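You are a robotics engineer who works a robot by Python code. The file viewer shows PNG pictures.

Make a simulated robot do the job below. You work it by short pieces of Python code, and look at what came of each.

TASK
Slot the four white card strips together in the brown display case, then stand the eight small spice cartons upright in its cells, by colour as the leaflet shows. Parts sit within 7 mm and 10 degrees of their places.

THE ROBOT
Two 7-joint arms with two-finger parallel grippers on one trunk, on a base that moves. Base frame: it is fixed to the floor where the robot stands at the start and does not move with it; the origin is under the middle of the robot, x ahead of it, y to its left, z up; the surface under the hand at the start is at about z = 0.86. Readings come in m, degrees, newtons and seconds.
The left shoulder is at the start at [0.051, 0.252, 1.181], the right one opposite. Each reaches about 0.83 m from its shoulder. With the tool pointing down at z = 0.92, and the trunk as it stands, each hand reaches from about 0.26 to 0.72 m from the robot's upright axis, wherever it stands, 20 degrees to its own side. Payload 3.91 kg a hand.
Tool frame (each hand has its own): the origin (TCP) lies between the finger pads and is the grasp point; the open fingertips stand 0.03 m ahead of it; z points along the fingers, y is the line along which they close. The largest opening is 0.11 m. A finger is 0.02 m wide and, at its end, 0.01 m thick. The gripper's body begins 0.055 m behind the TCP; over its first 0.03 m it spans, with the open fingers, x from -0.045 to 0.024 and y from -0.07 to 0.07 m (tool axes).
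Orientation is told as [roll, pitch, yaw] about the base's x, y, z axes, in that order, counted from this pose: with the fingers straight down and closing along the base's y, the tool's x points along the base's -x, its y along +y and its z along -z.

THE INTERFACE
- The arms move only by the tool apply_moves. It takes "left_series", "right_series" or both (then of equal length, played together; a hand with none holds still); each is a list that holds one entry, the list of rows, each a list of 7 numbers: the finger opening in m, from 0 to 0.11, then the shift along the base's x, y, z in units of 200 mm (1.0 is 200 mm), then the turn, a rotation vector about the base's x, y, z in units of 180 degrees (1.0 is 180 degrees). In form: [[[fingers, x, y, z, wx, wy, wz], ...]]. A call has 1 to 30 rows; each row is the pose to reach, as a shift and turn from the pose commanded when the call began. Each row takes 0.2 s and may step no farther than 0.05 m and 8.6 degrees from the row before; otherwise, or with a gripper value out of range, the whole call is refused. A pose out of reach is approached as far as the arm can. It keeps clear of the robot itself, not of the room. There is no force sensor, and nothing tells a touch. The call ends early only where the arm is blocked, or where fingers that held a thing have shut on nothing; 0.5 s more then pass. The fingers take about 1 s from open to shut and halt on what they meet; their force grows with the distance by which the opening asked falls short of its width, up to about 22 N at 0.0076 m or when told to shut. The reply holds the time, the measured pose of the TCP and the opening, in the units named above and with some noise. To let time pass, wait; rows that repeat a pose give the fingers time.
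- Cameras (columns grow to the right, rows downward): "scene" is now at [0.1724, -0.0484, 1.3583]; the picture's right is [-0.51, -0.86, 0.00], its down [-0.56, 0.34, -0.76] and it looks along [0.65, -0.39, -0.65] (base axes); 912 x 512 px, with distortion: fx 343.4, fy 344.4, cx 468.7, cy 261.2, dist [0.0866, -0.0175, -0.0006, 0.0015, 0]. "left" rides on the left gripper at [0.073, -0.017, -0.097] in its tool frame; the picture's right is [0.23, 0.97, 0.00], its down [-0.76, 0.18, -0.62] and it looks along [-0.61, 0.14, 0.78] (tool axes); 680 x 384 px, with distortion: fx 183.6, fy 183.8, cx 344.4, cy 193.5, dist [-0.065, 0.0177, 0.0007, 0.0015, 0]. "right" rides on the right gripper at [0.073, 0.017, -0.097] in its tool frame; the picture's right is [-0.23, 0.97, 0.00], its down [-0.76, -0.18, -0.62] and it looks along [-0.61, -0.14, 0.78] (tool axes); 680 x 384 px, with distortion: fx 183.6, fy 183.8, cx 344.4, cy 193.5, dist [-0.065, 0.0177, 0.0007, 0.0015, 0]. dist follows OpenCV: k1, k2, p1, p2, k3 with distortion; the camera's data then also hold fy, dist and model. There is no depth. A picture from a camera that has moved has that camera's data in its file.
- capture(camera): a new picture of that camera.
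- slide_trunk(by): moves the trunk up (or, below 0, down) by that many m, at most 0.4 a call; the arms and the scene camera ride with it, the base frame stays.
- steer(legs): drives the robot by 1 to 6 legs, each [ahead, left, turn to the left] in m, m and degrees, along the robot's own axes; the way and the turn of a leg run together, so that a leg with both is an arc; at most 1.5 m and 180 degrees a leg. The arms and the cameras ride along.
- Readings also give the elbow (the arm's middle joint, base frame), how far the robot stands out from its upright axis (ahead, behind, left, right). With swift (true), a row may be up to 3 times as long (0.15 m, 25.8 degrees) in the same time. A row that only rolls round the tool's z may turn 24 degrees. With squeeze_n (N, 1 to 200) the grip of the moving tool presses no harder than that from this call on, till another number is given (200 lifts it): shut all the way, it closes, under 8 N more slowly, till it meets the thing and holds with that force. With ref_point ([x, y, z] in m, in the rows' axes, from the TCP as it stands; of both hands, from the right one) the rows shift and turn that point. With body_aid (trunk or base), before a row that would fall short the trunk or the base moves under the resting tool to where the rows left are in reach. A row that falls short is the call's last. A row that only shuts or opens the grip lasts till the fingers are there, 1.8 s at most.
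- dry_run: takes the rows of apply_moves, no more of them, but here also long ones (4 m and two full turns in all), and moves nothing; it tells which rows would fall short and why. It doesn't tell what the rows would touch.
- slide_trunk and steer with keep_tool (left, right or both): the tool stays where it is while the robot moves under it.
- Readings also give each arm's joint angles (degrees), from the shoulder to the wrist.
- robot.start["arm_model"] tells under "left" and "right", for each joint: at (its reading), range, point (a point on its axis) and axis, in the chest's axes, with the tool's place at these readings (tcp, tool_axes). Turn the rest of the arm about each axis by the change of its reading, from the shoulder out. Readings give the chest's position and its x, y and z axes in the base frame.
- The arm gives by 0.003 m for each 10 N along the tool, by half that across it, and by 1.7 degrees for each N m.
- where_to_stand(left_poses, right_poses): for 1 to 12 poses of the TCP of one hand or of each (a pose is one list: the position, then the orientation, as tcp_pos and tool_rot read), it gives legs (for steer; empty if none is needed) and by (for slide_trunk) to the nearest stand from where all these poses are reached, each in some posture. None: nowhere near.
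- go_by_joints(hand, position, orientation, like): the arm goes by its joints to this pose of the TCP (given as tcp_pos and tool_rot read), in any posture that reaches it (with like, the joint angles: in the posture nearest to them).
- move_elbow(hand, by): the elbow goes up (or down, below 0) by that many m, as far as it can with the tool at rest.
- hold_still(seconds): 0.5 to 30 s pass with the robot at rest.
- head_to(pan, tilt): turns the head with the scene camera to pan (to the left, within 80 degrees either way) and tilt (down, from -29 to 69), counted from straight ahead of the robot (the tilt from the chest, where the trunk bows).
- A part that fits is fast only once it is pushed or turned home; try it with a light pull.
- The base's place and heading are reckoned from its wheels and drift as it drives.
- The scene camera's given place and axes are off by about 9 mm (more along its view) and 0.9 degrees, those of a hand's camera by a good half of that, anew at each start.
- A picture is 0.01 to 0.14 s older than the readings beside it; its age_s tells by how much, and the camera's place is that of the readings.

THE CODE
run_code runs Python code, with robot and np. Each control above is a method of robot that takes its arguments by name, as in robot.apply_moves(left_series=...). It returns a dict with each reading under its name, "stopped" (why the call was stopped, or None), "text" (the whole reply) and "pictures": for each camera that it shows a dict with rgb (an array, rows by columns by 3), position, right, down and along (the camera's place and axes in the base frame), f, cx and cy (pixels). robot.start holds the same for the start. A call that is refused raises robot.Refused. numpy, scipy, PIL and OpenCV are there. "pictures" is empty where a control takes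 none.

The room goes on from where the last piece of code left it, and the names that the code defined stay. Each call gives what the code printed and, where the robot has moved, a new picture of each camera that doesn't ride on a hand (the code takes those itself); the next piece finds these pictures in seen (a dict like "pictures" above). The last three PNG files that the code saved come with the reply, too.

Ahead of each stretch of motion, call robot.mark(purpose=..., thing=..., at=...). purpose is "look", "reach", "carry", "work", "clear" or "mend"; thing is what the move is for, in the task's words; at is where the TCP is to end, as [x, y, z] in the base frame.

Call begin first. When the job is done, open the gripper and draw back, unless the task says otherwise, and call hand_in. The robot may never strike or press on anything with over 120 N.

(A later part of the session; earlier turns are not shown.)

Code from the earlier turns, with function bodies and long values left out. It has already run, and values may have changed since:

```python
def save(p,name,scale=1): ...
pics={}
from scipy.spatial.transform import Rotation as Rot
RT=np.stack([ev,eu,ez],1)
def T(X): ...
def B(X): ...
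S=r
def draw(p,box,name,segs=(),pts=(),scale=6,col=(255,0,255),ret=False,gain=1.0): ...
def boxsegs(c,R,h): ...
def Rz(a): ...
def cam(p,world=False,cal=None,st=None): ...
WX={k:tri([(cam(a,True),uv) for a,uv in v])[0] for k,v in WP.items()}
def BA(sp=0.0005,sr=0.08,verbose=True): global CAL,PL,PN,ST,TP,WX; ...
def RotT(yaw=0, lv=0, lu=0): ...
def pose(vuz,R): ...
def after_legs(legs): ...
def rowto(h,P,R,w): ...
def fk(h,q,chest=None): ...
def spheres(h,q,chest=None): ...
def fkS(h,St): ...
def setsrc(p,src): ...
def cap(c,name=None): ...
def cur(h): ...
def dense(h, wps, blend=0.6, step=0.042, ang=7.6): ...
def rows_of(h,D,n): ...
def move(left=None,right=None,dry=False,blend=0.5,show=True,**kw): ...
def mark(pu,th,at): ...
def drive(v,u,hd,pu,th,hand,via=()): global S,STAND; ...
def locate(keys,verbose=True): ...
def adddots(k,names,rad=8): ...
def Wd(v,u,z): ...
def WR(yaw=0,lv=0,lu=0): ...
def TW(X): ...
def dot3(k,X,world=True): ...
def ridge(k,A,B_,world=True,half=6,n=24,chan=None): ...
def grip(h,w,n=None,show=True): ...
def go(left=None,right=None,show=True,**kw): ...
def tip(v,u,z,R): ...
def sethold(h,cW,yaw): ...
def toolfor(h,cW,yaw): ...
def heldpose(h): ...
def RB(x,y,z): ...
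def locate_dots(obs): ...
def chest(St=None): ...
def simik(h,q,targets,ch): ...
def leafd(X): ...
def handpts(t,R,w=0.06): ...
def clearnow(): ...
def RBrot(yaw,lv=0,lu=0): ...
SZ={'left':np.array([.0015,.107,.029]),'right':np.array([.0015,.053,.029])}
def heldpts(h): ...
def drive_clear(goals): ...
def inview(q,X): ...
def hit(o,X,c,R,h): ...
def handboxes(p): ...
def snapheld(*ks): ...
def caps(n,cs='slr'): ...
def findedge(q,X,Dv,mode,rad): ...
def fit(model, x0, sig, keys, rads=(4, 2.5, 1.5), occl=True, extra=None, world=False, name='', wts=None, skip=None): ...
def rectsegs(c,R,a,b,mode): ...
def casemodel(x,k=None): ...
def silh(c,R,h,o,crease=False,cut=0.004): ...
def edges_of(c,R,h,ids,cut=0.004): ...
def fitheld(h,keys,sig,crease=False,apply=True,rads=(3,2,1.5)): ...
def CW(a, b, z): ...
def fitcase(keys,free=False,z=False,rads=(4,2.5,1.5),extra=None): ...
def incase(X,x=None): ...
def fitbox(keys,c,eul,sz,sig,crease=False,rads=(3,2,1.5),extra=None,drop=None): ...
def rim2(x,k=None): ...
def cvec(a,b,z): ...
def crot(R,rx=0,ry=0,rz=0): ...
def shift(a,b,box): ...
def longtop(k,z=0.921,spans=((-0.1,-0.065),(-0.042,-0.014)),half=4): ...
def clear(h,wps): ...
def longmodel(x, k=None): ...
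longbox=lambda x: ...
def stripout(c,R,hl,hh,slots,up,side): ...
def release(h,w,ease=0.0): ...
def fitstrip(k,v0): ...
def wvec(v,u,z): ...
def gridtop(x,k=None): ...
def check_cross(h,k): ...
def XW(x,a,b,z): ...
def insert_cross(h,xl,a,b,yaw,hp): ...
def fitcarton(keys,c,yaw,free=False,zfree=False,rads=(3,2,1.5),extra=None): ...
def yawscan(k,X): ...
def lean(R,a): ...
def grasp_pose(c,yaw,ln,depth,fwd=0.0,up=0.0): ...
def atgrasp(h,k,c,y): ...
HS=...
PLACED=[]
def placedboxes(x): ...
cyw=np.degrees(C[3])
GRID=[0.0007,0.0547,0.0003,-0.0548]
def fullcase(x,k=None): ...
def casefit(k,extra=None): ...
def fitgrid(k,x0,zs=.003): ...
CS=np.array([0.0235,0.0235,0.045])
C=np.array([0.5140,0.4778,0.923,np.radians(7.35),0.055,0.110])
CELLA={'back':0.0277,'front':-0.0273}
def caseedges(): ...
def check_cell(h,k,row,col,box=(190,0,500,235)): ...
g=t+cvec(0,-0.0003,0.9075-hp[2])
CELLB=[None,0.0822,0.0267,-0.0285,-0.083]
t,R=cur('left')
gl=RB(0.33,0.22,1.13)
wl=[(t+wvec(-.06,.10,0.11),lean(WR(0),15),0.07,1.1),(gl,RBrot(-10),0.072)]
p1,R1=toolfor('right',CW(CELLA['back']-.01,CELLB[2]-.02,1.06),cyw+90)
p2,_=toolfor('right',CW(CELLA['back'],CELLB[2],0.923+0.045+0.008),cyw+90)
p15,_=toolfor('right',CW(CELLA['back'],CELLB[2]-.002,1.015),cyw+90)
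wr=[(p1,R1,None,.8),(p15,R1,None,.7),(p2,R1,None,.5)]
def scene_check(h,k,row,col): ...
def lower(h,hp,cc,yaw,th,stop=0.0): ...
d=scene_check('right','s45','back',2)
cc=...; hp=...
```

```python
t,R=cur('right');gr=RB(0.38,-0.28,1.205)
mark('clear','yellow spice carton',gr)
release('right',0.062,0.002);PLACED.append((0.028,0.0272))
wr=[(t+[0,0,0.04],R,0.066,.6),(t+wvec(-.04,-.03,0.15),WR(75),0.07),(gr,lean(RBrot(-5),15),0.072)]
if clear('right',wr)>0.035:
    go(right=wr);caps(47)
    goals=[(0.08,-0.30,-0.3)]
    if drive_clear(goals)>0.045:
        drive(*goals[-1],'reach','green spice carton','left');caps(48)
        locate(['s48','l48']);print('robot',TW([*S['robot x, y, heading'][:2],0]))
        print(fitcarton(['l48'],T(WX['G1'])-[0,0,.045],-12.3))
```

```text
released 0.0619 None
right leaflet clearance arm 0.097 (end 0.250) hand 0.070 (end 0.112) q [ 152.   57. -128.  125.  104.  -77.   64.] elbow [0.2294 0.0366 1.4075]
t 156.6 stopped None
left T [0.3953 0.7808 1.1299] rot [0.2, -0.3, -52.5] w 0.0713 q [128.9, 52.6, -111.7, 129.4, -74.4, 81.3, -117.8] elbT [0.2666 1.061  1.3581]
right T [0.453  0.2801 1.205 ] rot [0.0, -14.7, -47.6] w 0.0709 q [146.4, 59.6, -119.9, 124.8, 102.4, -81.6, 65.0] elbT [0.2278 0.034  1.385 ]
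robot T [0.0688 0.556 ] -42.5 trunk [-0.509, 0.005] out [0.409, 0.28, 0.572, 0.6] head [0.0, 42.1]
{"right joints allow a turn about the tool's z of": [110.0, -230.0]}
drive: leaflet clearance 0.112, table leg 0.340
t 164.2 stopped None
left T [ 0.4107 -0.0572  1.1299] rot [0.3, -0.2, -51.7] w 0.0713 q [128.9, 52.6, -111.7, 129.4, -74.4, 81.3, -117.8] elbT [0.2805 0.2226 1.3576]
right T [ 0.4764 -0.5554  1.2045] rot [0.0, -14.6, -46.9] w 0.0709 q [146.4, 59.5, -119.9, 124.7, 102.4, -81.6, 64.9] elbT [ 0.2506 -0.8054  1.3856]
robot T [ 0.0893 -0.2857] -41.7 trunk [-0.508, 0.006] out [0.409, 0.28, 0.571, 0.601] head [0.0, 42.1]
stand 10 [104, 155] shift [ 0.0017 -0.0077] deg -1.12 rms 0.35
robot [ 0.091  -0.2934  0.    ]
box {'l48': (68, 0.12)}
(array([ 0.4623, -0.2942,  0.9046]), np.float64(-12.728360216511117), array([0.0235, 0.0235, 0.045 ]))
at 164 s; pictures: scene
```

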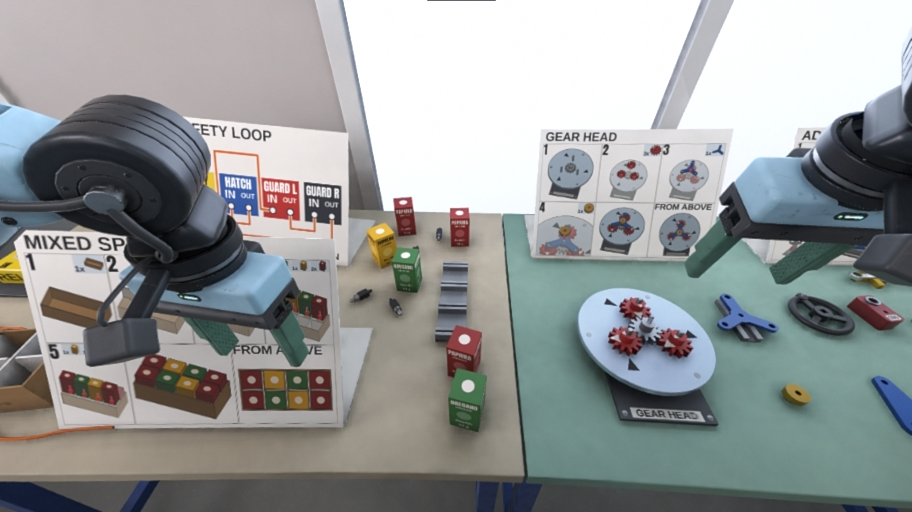

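```python
NP=[100]
def pick(h,nme,th,c,yaw,ln,depth,carry,Rcarry,fwd=0.0,via=(),lift=0.12):
    g,R=grasp_pose(c,yaw,ln,depth,fwd)
    wp=list(via)+[(g-R[:,2]*0.075,R),(g,R,None,.55)]
    assert clear(h,wp)>0.03
    mark('reach',th,g);go(**{h:wp},show=False);clearnow()
    NP[0]+=1;caps(NP[0]);k=h[0]+str(NP[0])
    c2,y2,a=atgrasp(h,k,c,yaw);save(a,'a.png',1.5)
    t,R=cur(h);l=(Wd(*c2)-t)@R
    assert abs(l[1])<0.003 and abs(y2-yaw)<3 and np.linalg.norm(c2-c)<0.006,'off'
    finish_pick(h,th,c2,y2,carry,Rcarry,lift)
def finish_pick(h,th,c2,y2,carry,Rcarry,lift=0.12):
    grip(h,0.03,10);assert 0.044<S[h+'_width']<0.05
    SZ[h]=CS.copy();sethold(h,c2,y2)
    t,R=cur(h);wp=[(t+[0,0,0.03],R,None,.6),(t+[0,0,lift],R),(carry,Rcarry)]
    assert clear(h,wp)>0.028
    mark('carry',th,carry);go(**{h:wp},show=False)
    NP[0]+=1;caps(NP[0]);print('width',S[h+'_width']);fitheld(h,[h[0]+str(NP[0])],HS,crease=True)
pick('left','G1','green spice carton',np.array([0.4625,-0.2944,0.905]),-12.5,0,0.018,RB(0.30,0.28,1.14),RBrot(97))
for goals in ([(0.235,-0.01,19.7)],[(0.12,-0.10,9.7),(0.235,-0.01,19.7)],[(0.21,-0.02,24.7)],[(0.2,0.0,24.7)]): drive_clear(goals)
```

```text
left leaflet clearance arm 0.118 (end 0.118) hand 0.088 (end 0.143) q [ 106.    8. -116.  100.  -87.   64. -104.] elbow [ 0.4271 -0.0175  1.2838]
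{"left joints allow a turn about the tool's z of": [60.0, -290.0]}
left now arm 0.116 hand 0.142
right now arm 0.497 hand 0.437
box {'l101': (67, 0.09)}
left [ 0.4622 -0.2945  0.9052] -13.420865014587429 in tool mm [ 0.1618 -1.1834 56.0208]
left width 0.0473 stopped None [ 0.4625 -0.2938  0.9609] [0.1, 0.1, -54.8] t 168.7
left leaflet clearance arm 0.121 (end 0.223) hand 0.064 (end 0.105) q [ 142.   64. -123.  134.  -72.   83.  -19.] elbow [0.2251 0.2502 1.3584]
{"left joints allow a turn about the tool's z of": [150.0, -190.0]}
width 0.0471
held left {'l102': (49, 0.06)}
  d mm [ 0.5929  0.6739 -1.4804] deg [-0.0493  0.0104  0.1101] size [0.0235 0.0235 0.045 ]
  in tool [-0.5349 -0.2181 57.2017] [ 179.8521    0.091  -179.2102]
drive: leaflet clearance 0.068, table leg 0.283
drive: leaflet clearance 0.074, table leg 0.323
drive: leaflet clearance 0.079, table leg 0.289
drive: leaflet clearance 0.070, table leg 0.295
at 173 s; pictures: scene, a.png
```

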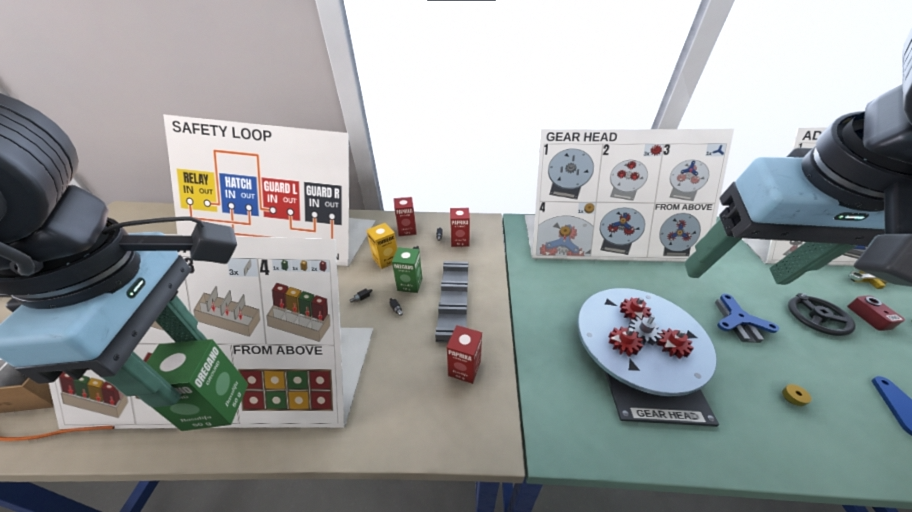

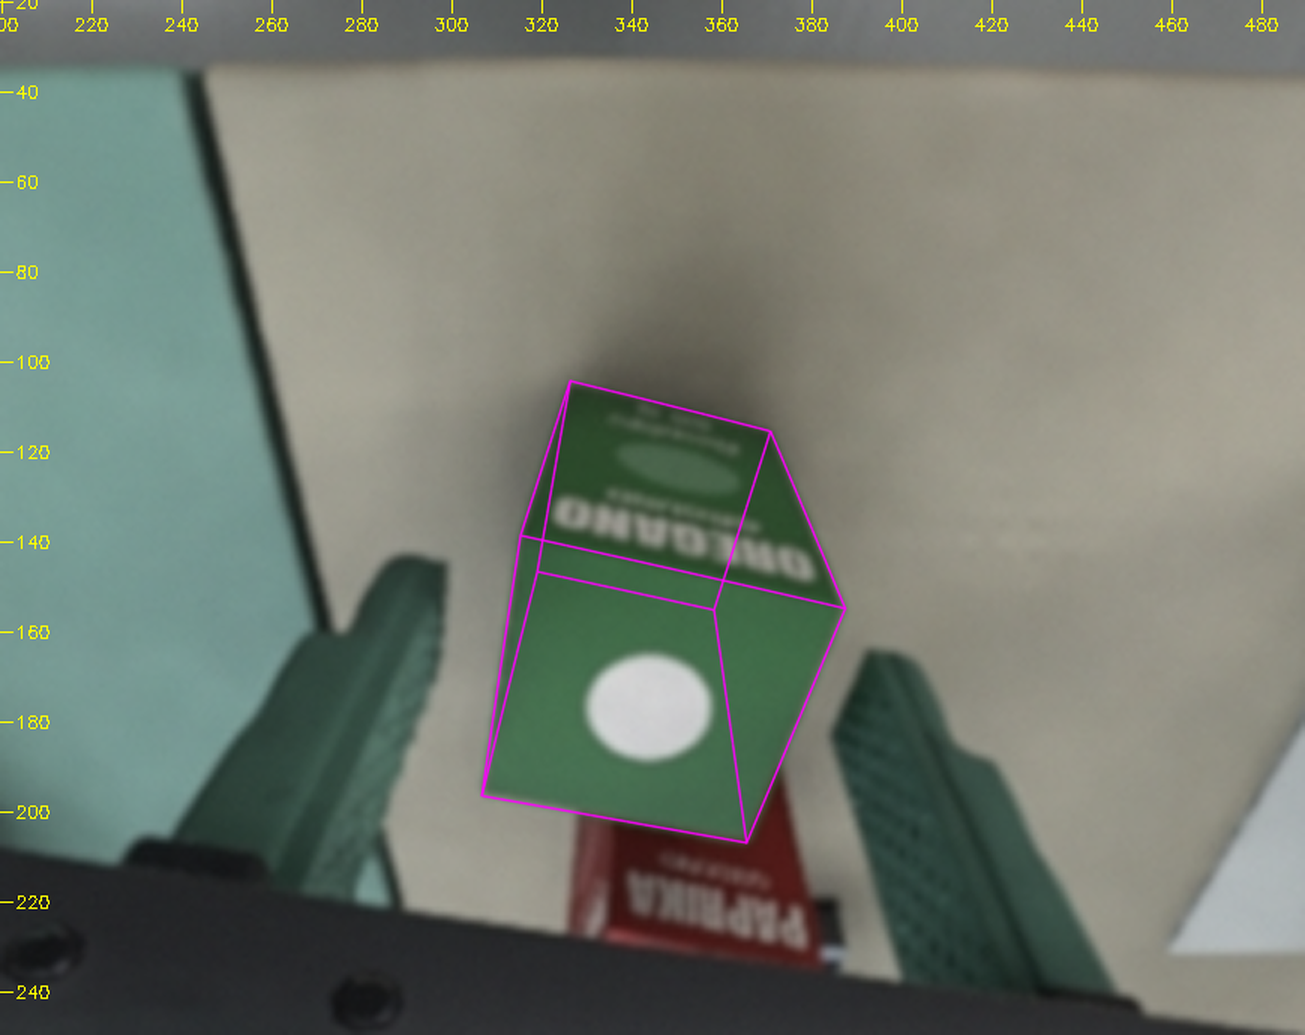

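```python
drive(0.2,0.01,24.7,'reach','red spice carton','right');caps(49)
locate(['s49']);print('robot',TW([*S['robot x, y, heading'][:2],0]))
c,y,_=fitcarton(['r49'],T(WX['R2'])*[1,1,0]+[0,0,.905],12.8,rads=(4,2.5,1.5));print(c,y)
print(fitcarton(['s49'],T(WX['R2'])*[1,1,0]+[0,0,.905],12.8)[:2],fitcarton(['r36'],T(WX['R2'])*[1,1,0]+[0,0,.905],12.8)[:2])
g,R=grasp_pose(c,y,22,0.017,0.003);wp=[(g-R[:,2]*0.075,R),(g,R)];clear('right',wp);move(right=wp,dry=True)
save(pics['r49'],'a.png',2)
```

```text
t 176.2 stopped None
left T [0.3414 0.3945 1.1416] rot [0.1, -0.1, 79.4] w 0.0471 q [142.6, 64.0, -123.5, 134.4, -72.0, 83.0, -19.3] elbT [0.0824 0.5578 1.3606]
right T [ 0.6566 -0.0773  1.2055] rot [0.0, -14.8, -22.6] w 0.0709 q [146.5, 59.5, -119.9, 124.7, 102.4, -81.7, 64.9] elbT [ 0.5534 -0.3972  1.3886]
robot T [0.191  0.0111] -17.7 trunk [-0.508, 0.006] out [0.409, 0.28, 0.612, 0.601] head [0.0, 42.1]
stand 11 [178] shift [ 0.0076 -0.0094] deg -1.37 rms 0.11
robot [0.1986 0.0017 0.    ]
box {'r49': (65, 0.1)}
[ 0.9614 -0.119   0.905 ] 12.316910403279008
box {'s49': (52, 0.07)}
box {'r36': (77, 0.12)}
(array([ 0.9608, -0.1167,  0.905 ]), np.float64(12.17501536368412)) (array([ 0.959 , -0.1162,  0.905 ]), np.float64(12.621223257934771))
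right leaflet clearance arm 0.074 (end 0.074) hand 0.041 (end 0.041) q [ 102.   39. -123.   57.   98.  -46.   32.] elbow [ 0.6392 -0.2843  1.2531]
12 rows: every row is in reach
at 176 s; pictures: scene, a.png
```

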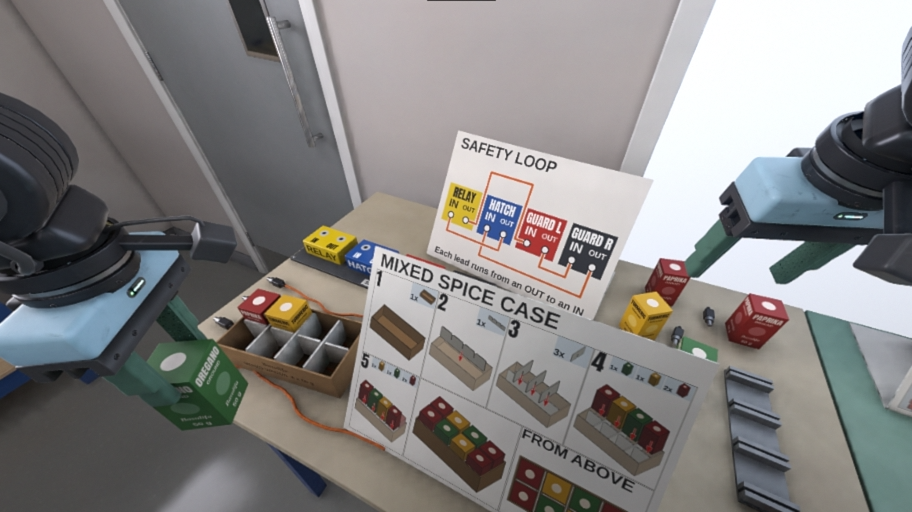

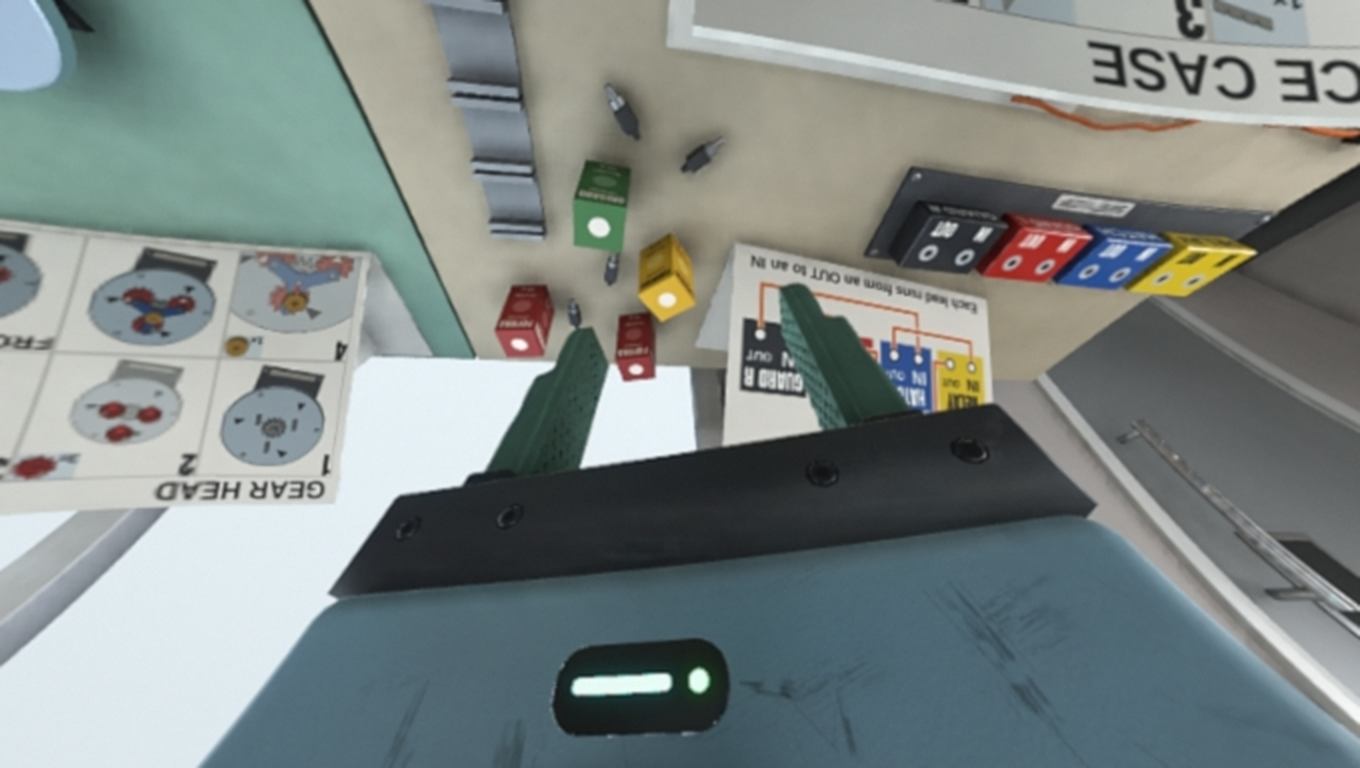

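```python
pick('right','R2','red spice carton',np.array([0.961,-0.118,0.905]),12.4,22,0.017,RB(0.38,-0.26,1.275),lean(RBrot(-70),22),fwd=0.003,lift=0.15)
goals=[(0.085,0.60,-0.3)]
if drive_clear(goals)>0.03:
    drive(*goals[-1],'carry','green and red spice cartons','left');caps(50)
    locate(['s50']);print('robot',TW([*S['robot x, y, heading'][:2],0]));print(fitcase(['s50'],extra=placedboxes))
```

```text
right leaflet clearance arm 0.073 (end 0.073) hand 0.040 (end 0.040) q [ 102.   39. -123.   57.   98.  -46.   32.] elbow [ 0.6393 -0.2839  1.2531]
{"right joints allow a turn about the tool's z of": [140.0, -200.0]}
!! off right [-0.0004  0.0024  0.0008]
left now arm 0.251 hand 0.175
right now arm 0.072 hand 0.037
box {'r103': (66, 0.11)}
right [ 0.9604 -0.1181  0.9049] 12.426559942483888 in tool mm [14.2555 -2.2565 55.3797]
right width 0.0474 stopped None [ 0.9527 -0.1175  0.9615] [-0.2, -21.9, -29.6] t 180.8
right leaflet clearance arm 0.075 (end 0.256) hand 0.033 (end 0.058) q [ 151.   41. -118.  113.  111. -100.  130.] elbow [ 0.5533 -0.3325  1.4577]
{"right joints allow a turn about the tool's z of": [50.0, -300.0]}
!! off right [-0.0015 -0.0017 -0.0027]
width 0.047
held right {'r104': (55, 0.12)}
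  d mm [0.4575 1.7792 0.1596] deg [-0.4599 -0.2243 -0.1399] size [0.0235 0.0235 0.045 ]
  in tool [13.8259 -0.3039 55.2659] [ 179.6992  -21.6755 -179.9283]
drive: leaflet clearance 0.043, table leg 0.337
t 190.0 stopped None
left T [0.3711 0.8902 1.1413] rot [0.1, 0.0, 53.8] w 0.0471 q [142.6, 64.0, -123.5, 134.4, -72.0, 83.0, -19.3] elbT [0.2062 1.1533 1.361 ]
right T [0.448  0.3492 1.273 ] rot [0.4, -21.9, -113.4] w 0.047 q [149.9, 42.3, -117.0, 114.5, 110.5, -100.3, 131.1] elbT [0.2551 0.1537 1.4505]
robot T [0.0702 0.6102] -43.5 trunk [-0.508, 0.006] out [0.429, 0.28, 0.613, 0.53] head [0.0, 42.1]
stand 12 [145] shift [ 0.0173 -0.003 ] deg -1.24 rms 0.13
robot [0.0875 0.6072 0.    ]
case {'s50': (91, 0.1)}
[0.5151 0.4783 0.923  0.1324 0.055  0.11  ]
at 190 s; pictures: scene, a.png
```

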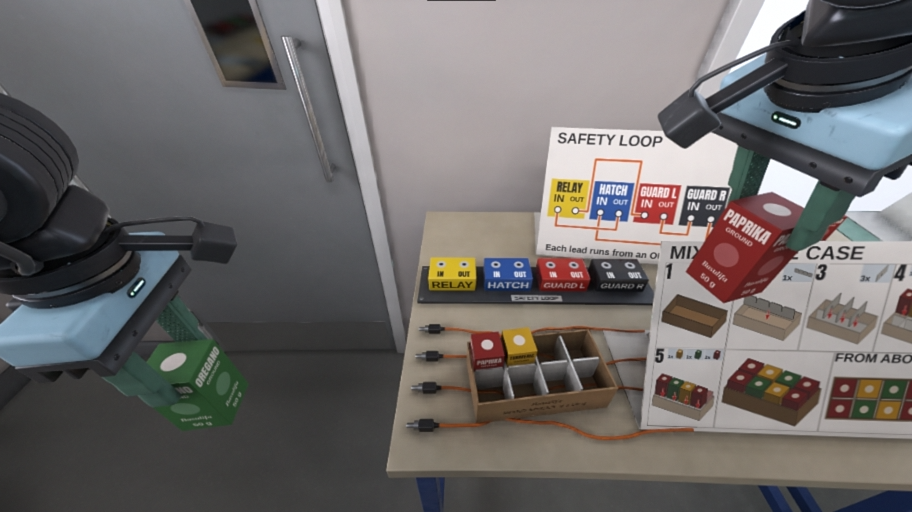

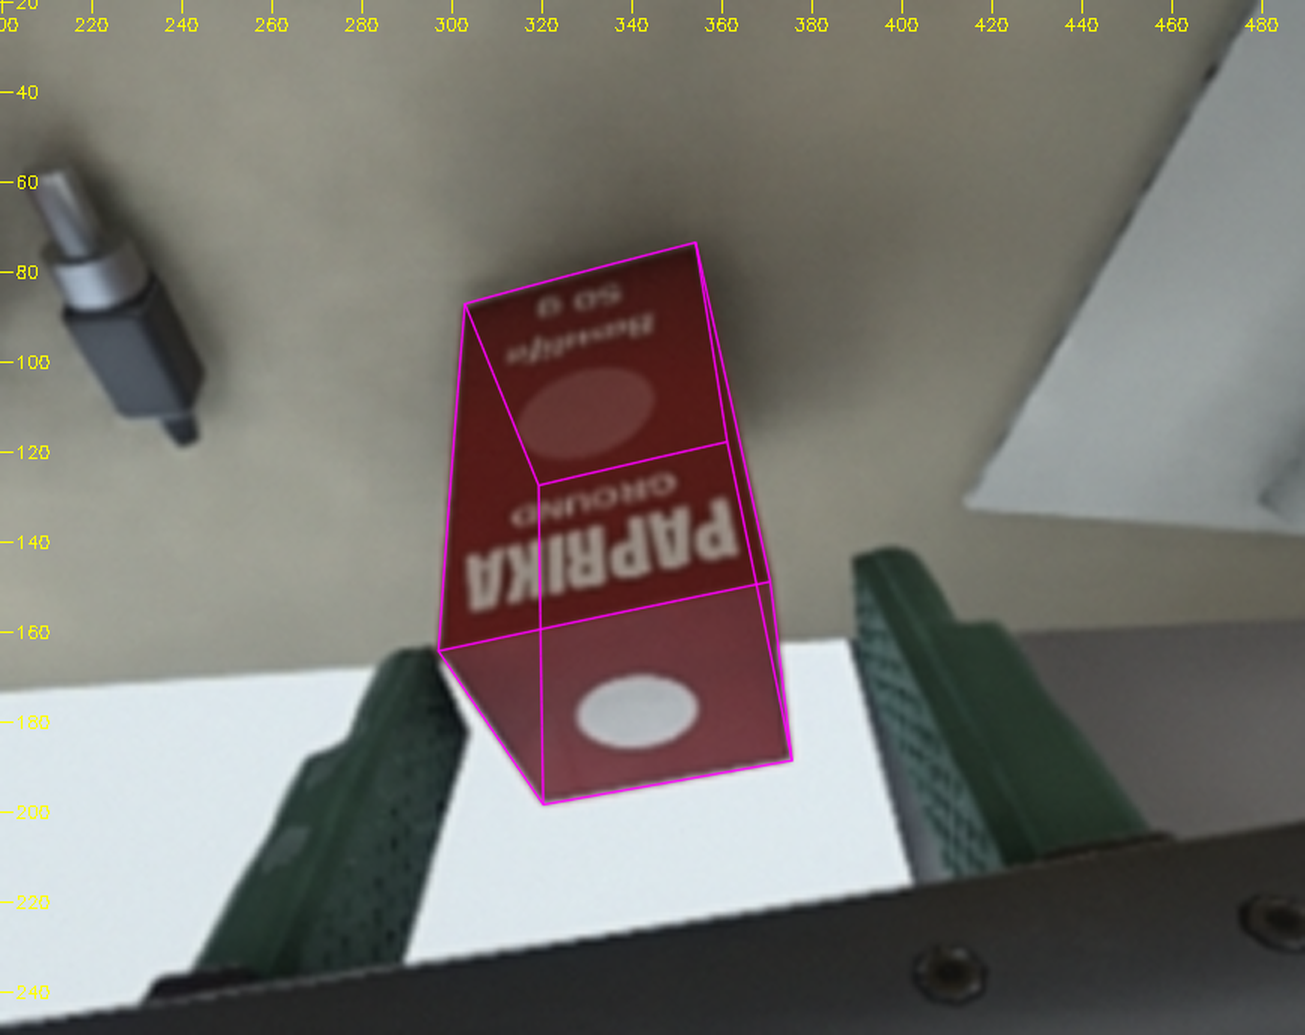

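```python
fitheld('left',['l50'],HS,crease=True);fitheld('right',['r50'],HS,crease=True)
def approach(h,row,col,yaw,off=(-0.01,0.0)):
    a,b=CELLA[row]+0.0005,CELLB[col]+0.0005
    p1,R=toolfor(h,CW(a+off[0],b+off[1],1.05),yaw);p15,_=toolfor(h,CW(a,b,1.015),yaw);p2,_=toolfor(h,CW(a,b,0.923+0.045+0.008),yaw)
    return [(p1,R,None,.9),(p15,R,None,.7),(p2,R,None,.5)]
for h,col,yaw,off in [('left',3,cyw+90,(-.01,.02)),('right',4,cyw-90,(-.015,.005))]:
    wp=approach(h,'back',col,yaw,off);full=wp+[(wp[-1][0]-[0,0,.069],wp[-1][1])];clear(h,full);move(**{h:full},dry=True)
```

```text
held left {'l50': (57, 0.08)}
  d mm [-0.2113 -0.1593  1.0664] deg [-0.0652 -0.0042 -0.2498] size [0.0235 0.0235 0.045 ]
  in tool [-0.3198 -0.3717 56.1352] [ 179.7873    0.096  -178.9605]
held right {'r50': (54, 0.11)}
  d mm [ 0.2521 -0.1663  0.0424] deg [ 0.0227  0.3552 -0.4003] size [0.0235 0.0235 0.045 ]
  in tool [13.5758 -0.4702 55.3188] [ 179.5604  -22.0281 -179.4945]
left leaflet clearance arm 0.082 (end 0.082) hand 0.030 (end 0.030) q [ 100.  -22. -119.   47.  -67.   70.  -17.] elbow [0.3977 0.7071 1.2485]
19 rows: every row is in reach
right leaflet clearance arm 0.073 (end 0.073) hand 0.039 (end 0.063) q [ 112.   19. -130.   94.   91.  -73.  153.] elbow [0.4065 0.261  1.3127]
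13 rows: every row is in reach
at 190 s; pictures: scene
```

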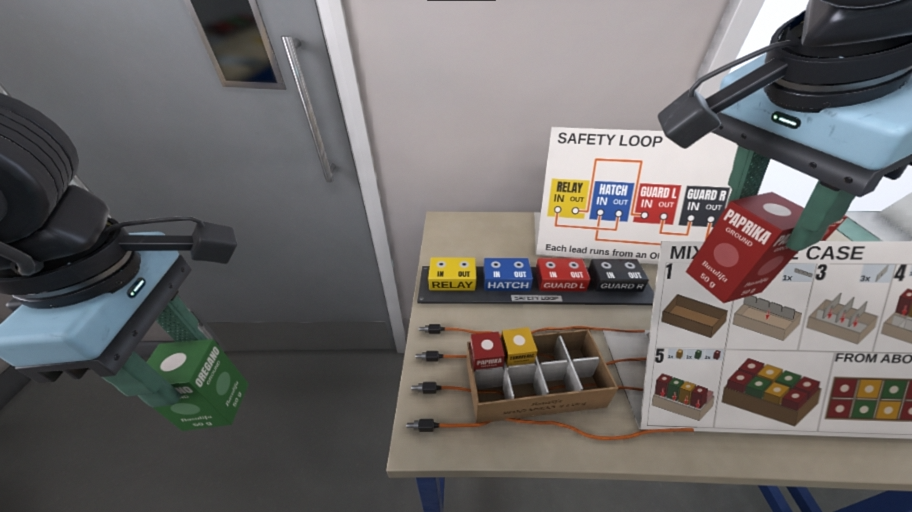

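```python
wp=approach('right','back',4,cyw-90,(-.02,.015))
assert clear('right',wp)>0.035
mark('carry','red spice carton',wp[-1][0]);go(right=wp);clearnow();caps(51)
hp,he,x,cc=check_cell('right','r51','back',4);d=scene_check('right','s51','back',4)
draw(cam('s51',True),(460,290,660,430),'b.png',[],scale=7,gain=1.3)
```

```text
right leaflet clearance arm 0.108 (end 0.108) hand 0.046 (end 0.054) q [ 120.   22. -127.   97.   96.  -79.  150.] elbow [0.3925 0.2496 1.3532]
t 192.5 stopped None
left T [0.3693 0.89   1.1405] rot [0.0, -0.1, 53.8] w 0.0471 q [142.7, 64.0, -123.5, 134.4, -72.0, 83.0, -19.3] elbT [0.2042 1.1502 1.3591]
right T [0.536  0.4169 1.0316] rot [0.0, -22.0, -124.3] w 0.047 q [119.5, 22.3, -126.9, 97.7, 95.3, -79.0, 149.9] elbT [0.3825 0.2532 1.3505]
robot T [0.0702 0.6101] -43.4 trunk [-0.508, 0.006] out [0.521, 0.28, 0.612, 0.432] head [0.0, 42.1]
{"right joints allow a turn about the tool's z of": [20.0, -320.0]}
!! off right [-0.0025 -0.0039 -0.0008]
left now arm 0.565 hand 0.503
right now arm 0.106 hand 0.060
 {'r51': (137, 0.16)}
 {'r51': (137, 0.15)}
r51 [0.5129 0.4761 0.9234] 7.41 [ -0.2  54.3  -1.1 -56.1]
=> carton foot off cell mm [-1.5 -1.4 66.8] rot [ -0.3   0.  -82.6]
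case {'s51': (75, 0.08)}
box {'s51': (34, 0.13)}
=> scene: off cell mm [-2.2 -1.5]
at 193 s; pictures: scene, a.png, b.png
```

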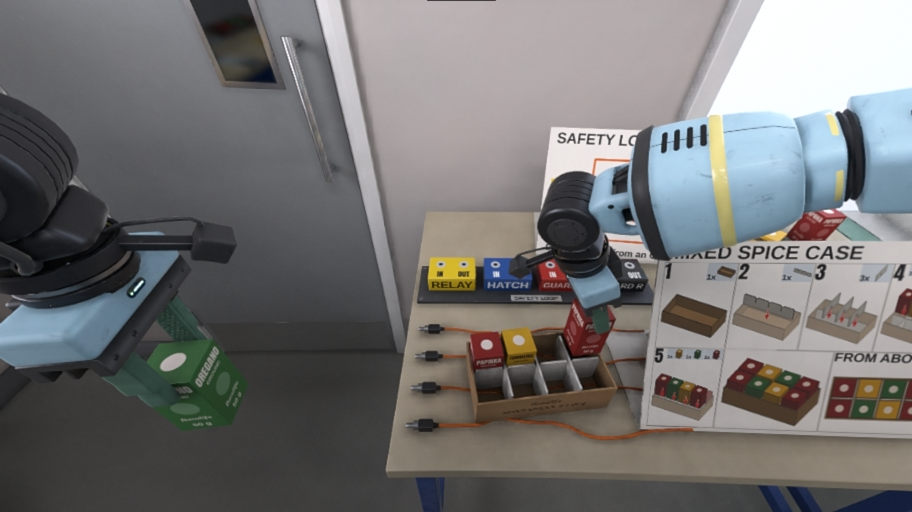

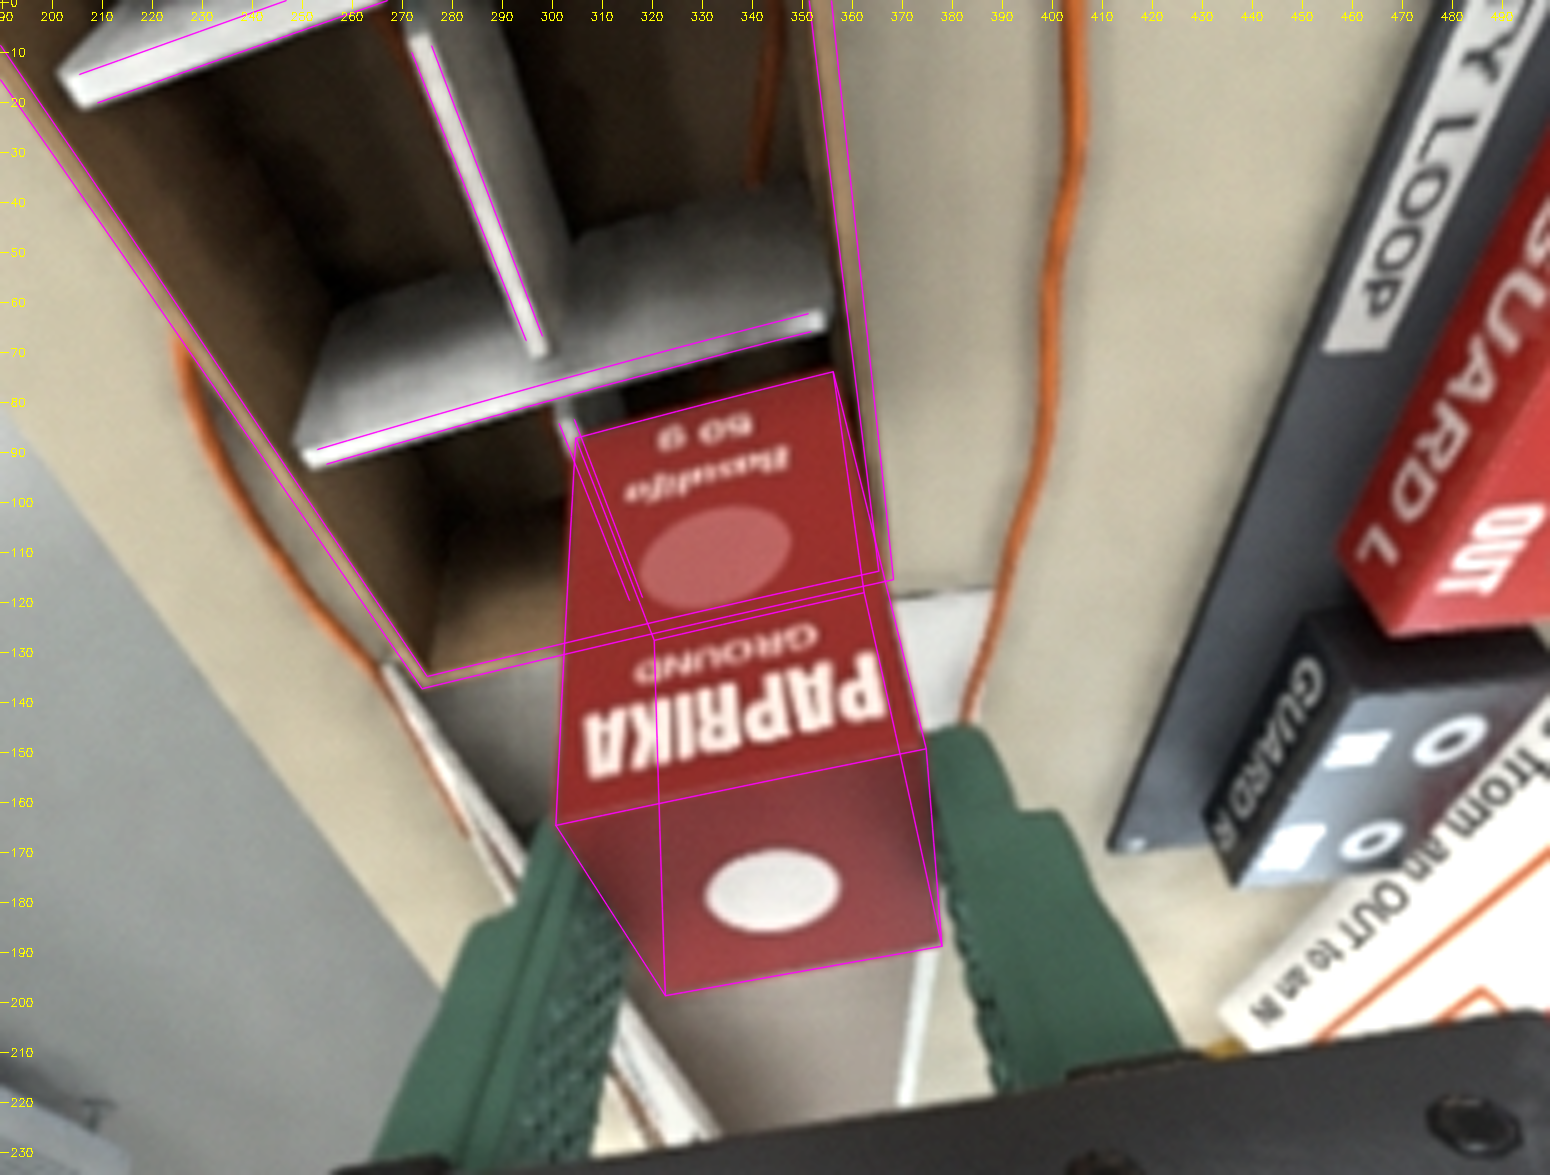

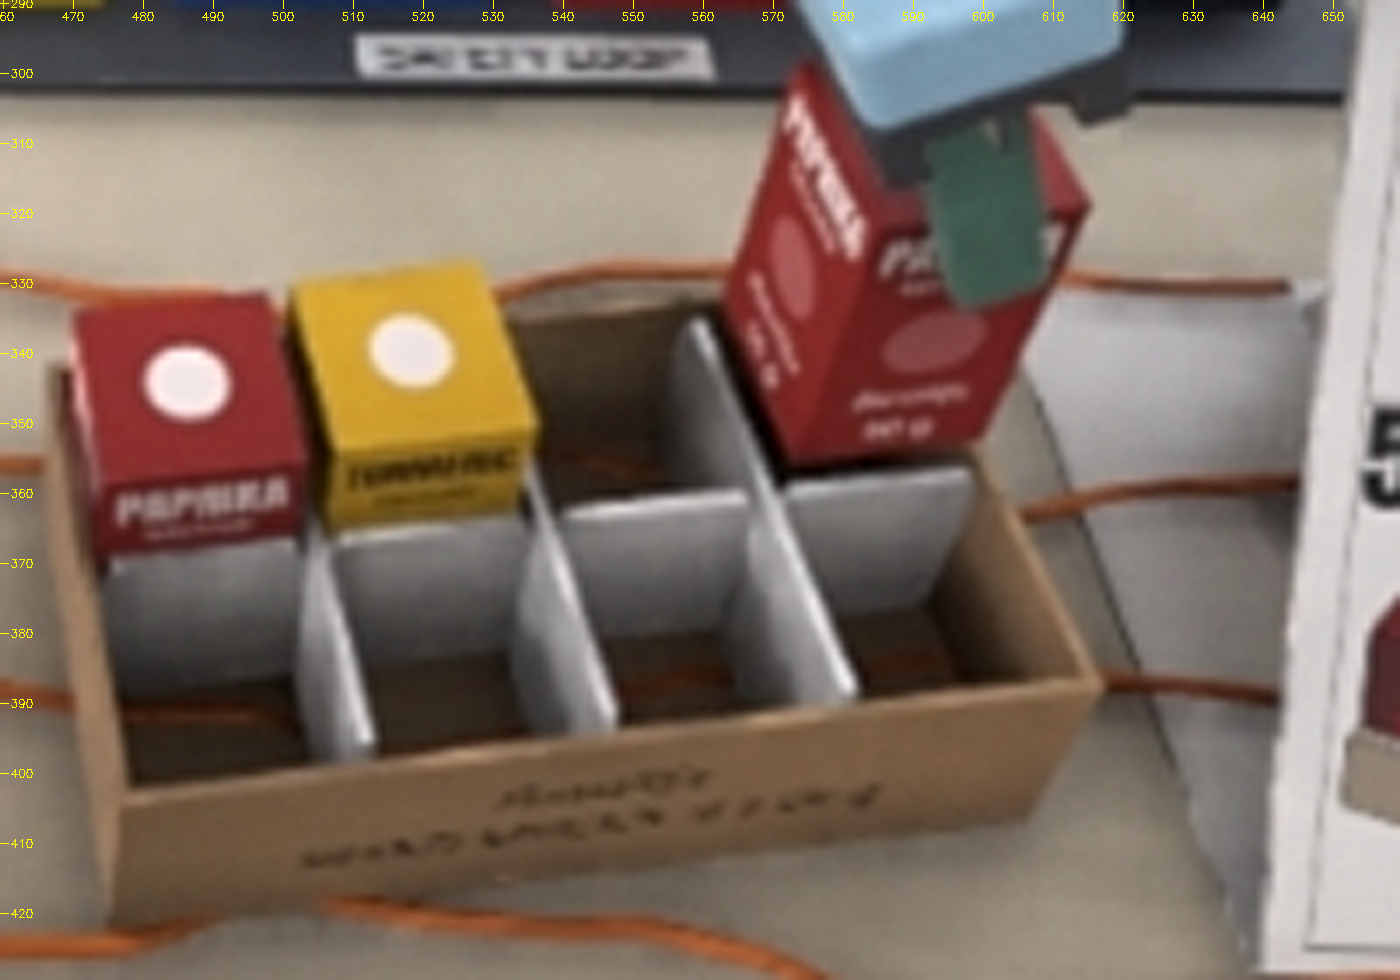

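```python
import inspect
lower('right',hp,cc,cyw-90,'red spice carton')
caps(52)
hp,he,x,cc=check_cell('right','r52','back',4)
fitheld('right',['r52'],HS,crease=True)
print(heldpose('right'))
```

```text
{"right joints allow a turn about the tool's z of": [20.0, -320.0]}
err [1.6653 0.8442 1.6337]
 {'r52': (127, 0.13)}
 {'r52': (128, 0.12)}
r52 [0.5141 0.4761 0.9243] 7.35 [ -0.3  54.3  -1.  -56.1]
=> carton foot off cell mm [1.1 0.8 0.2] rot [  0.2   0.  -82.6]
held right {'r52': (37, 0.1)}
  d mm [-2.3366  0.5834  1.3946] deg [-0.1797 -0.6193 -0.37  ] size [0.0235 0.0235 0.045 ]
  in tool [15.2151  0.1383 53.1538] [ 179.236   -21.405  -179.1033]
(array([0.553 , 0.4005, 0.9109]), array([  0.0355,  -0.5866, -82.9934]))
at 195 s; pictures: scene, a.png
```

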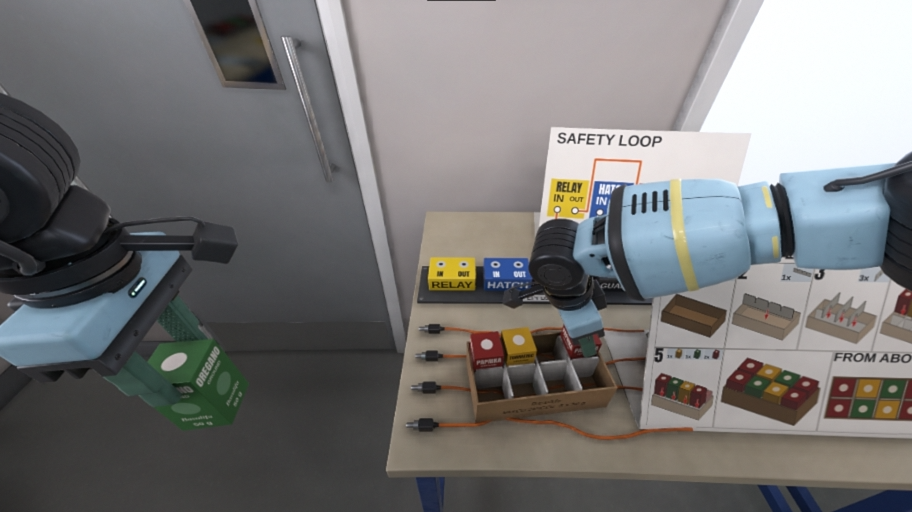

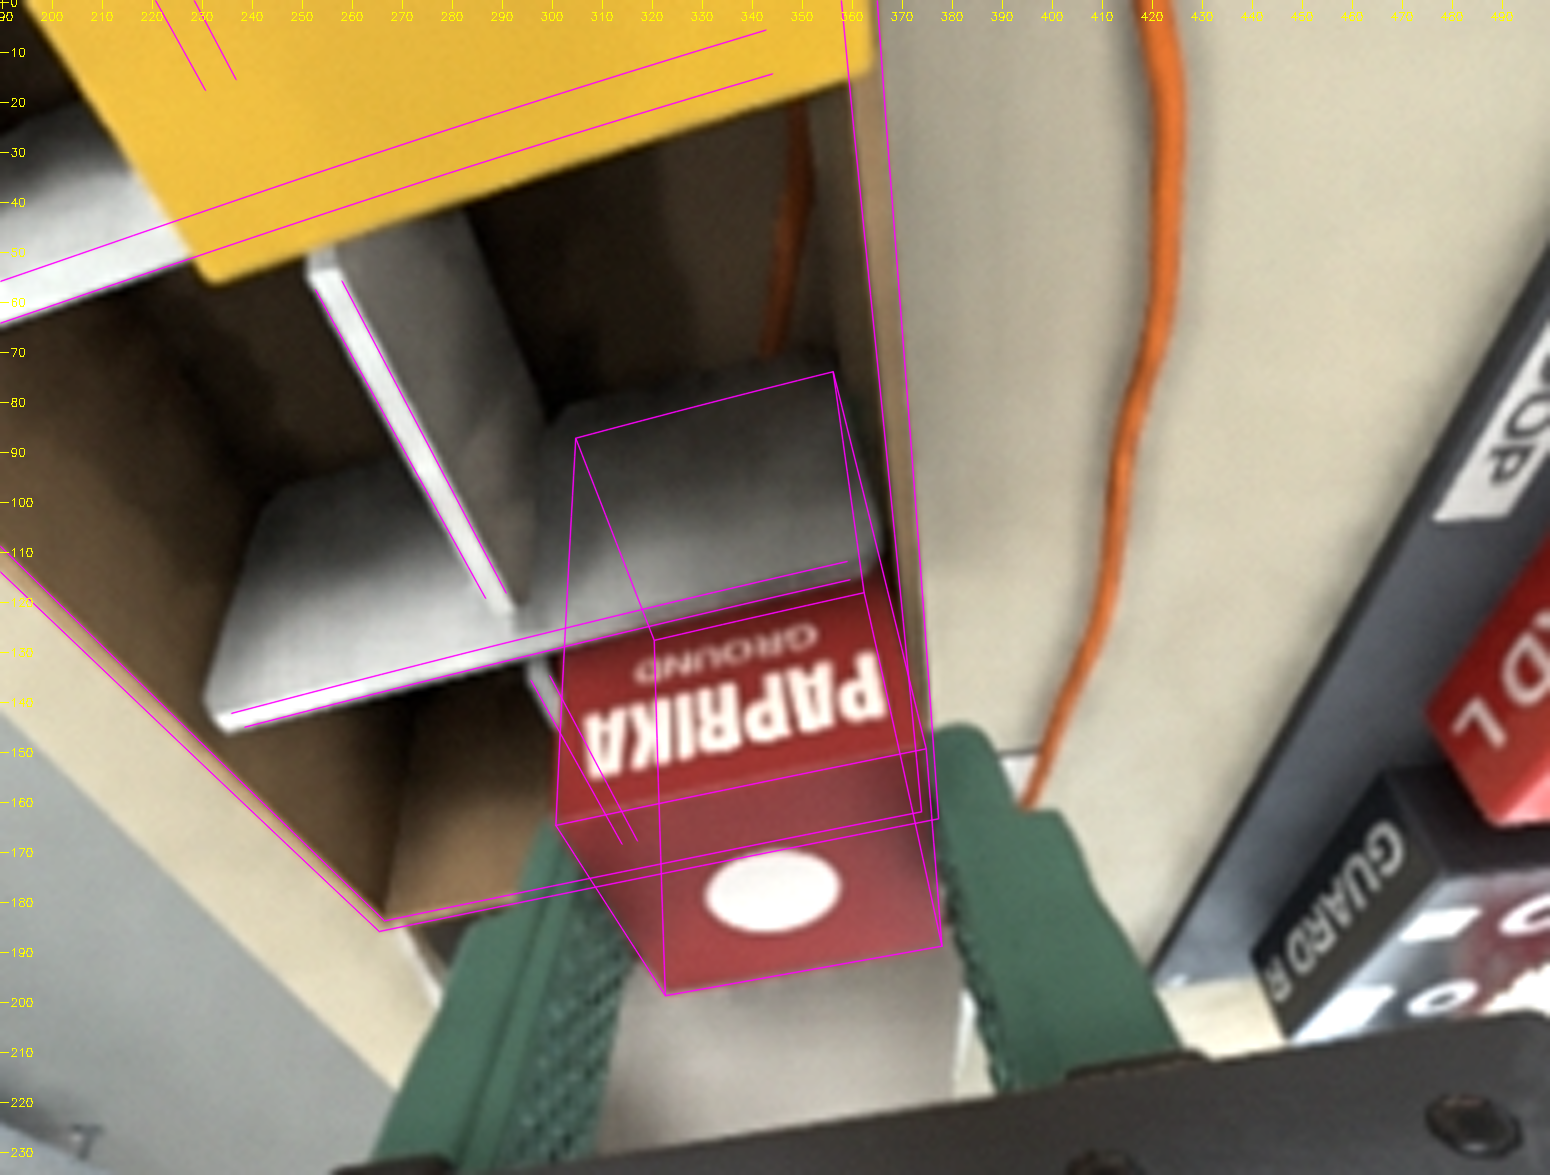

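```python
t,R=cur('right')
mark('clear','red spice carton',RB(0.38,-0.28,1.205))
release('right',0.062,0.0)
PLACED.append((0.0285,-0.082))
t,R=cur('right')
wr=[(t+[0,0,0.04],R,0.062),(t+[0,0,0.13]+wvec(-0.03,0.0,0),R,0.072),(RB(0.38,-0.28,1.205),lean(RBrot(-5),15),0.072)]
print('clear right',clear('right',wr))
print(move(None,wr,dry=True))
wl=approach('left','back',3,cyw+90,(-.01,.02))
print('clear left',clear('left',wl))
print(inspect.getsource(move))
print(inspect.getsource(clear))
```

```text
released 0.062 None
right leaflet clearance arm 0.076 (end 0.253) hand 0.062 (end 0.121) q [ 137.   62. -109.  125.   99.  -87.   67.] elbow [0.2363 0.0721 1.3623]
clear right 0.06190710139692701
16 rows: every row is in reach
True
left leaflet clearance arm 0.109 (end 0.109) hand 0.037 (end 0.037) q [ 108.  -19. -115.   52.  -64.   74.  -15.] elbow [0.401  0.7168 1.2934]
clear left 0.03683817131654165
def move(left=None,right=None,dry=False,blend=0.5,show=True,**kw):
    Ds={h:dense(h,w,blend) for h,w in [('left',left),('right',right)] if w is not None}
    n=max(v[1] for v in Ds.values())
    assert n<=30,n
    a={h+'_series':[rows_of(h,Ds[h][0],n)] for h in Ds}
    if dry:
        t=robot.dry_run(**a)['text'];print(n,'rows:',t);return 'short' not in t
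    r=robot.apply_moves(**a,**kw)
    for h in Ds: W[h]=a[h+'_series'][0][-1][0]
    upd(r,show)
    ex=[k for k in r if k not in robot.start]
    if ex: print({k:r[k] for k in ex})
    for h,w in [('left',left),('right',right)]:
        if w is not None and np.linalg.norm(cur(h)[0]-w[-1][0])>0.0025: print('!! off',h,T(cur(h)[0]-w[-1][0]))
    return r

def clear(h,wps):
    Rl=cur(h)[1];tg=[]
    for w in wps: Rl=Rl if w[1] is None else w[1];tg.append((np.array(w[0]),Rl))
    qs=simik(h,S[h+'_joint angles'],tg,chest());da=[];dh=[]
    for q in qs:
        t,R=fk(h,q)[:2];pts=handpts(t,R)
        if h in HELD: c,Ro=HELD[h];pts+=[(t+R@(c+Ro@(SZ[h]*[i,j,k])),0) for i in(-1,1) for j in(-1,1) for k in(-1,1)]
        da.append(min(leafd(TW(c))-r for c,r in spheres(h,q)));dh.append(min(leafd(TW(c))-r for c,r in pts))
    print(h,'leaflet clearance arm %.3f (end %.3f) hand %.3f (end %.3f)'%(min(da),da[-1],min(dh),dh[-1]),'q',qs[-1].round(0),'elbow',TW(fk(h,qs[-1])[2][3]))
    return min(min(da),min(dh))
at 196 s; pictures: scene
```

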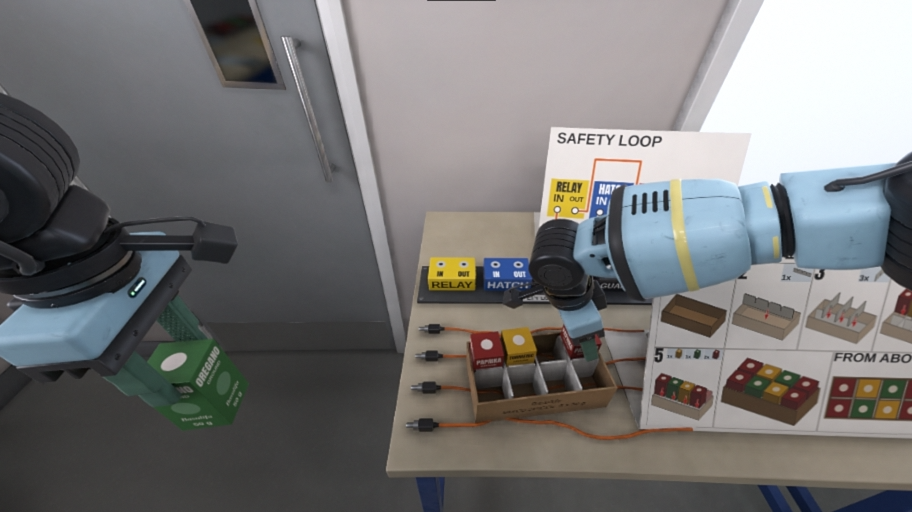

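```python
t,R=cur('right')
wr=[(t+[0,0,0.04],R,0.062),(t+[0,0,0.13]+wvec(-0.03,0.0,0),R,0.072),(RB(0.36,-0.36,1.205),lean(RBrot(-5),15),0.072)]
assert clear('right',wr)>0.04
mark('clear','red spice carton',wr[-1][0])
go(right=wr,show=False)
caps(53)
wl=approach('left','back',3,cyw+90,(-.01,.02))
print(clear('left',wl), move(wl,None,dry=True))
print(S['right_joint angles'],S['left_joint angles'])
print(fitcase(['s53'],extra=placedboxes),C)
```

```text
right leaflet clearance arm 0.076 (end 0.266) hand 0.050 (end 0.136) q [ 142.   76. -112.  126.   98.  -92.   54.] elbow [0.1723 0.0366 1.3229]
{"right joints allow a turn about the tool's z of": [110.0, -220.0]}
!! off right [ 0.0005  0.002  -0.0017]
left leaflet clearance arm 0.109 (end 0.109) hand 0.037 (end 0.037) q [ 108.  -20. -115.   51.  -64.   74.  -16.] elbow [0.3985 0.7157 1.2921]
17 rows: every row is in reach
0.03683985617999695 True
[140.4, 75.6, -110.7, 125.9, 97.7, -91.9, 54.3] [142.3, 63.9, -123.7, 134.2, -72.1, 82.8, -19.4]
case {'s53': (75, 0.08)}
[0.515  0.4784 0.923  0.1327 0.055  0.11  ] [0.514  0.4778 0.923  0.1283 0.055  0.11  ]
at 199 s; pictures: scene
```

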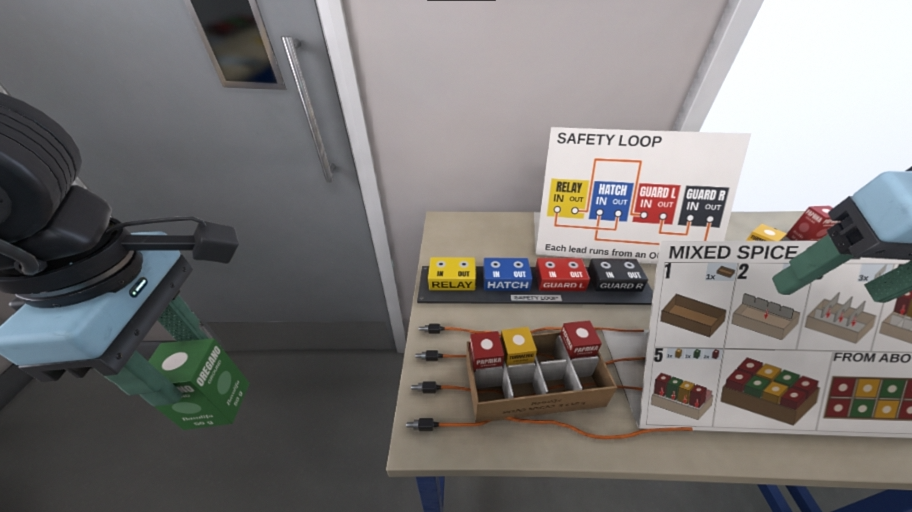

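```python
mark('carry','green spice carton',wl[-1][0])
go(left=wl,show=False)
clearnow()
caps(54)
fitheld('left',['l54'],HS,crease=True)
hp,he,x,cc=check_cell('left','l54','back',3)
scene_check('left','s54','back',3)
print(S['left_joint angles'])
```

```text
{"left joints allow a turn about the tool's z of": [160.0, -180.0]}
left now arm 0.108 hand 0.036
right now arm 0.264 hand 0.134
held left {'l54': (58, 0.18)}
  d mm [-2.4528 -1.773   4.1533] deg [-0.0672 -2.1907  0.1722] size [0.0235 0.0235 0.045 ]
  in tool [ 2.1715 -2.0843 51.9794] [ 179.7163    2.2859 -179.1422]
 {'l54': (77, 0.15)}
 {'l54': (77, 0.14)}
l54 [0.5137 0.4784 0.9223] 7.53 [  0.2  54.3  -0.9 -56.2]
=> carton foot off cell mm [ 1.6 -2.1 73. ] rot [ 0.1 -2.  97.3]
case {'s54': (64, 0.05)}
box {'s54': (32, 0.48)}
=> scene: off cell mm [-2.9 -0.3]
[98.9, -16.8, -97.9, 51.3, -84.3, 83.8, -13.2]
at 204 s; pictures: scene, a.png
```

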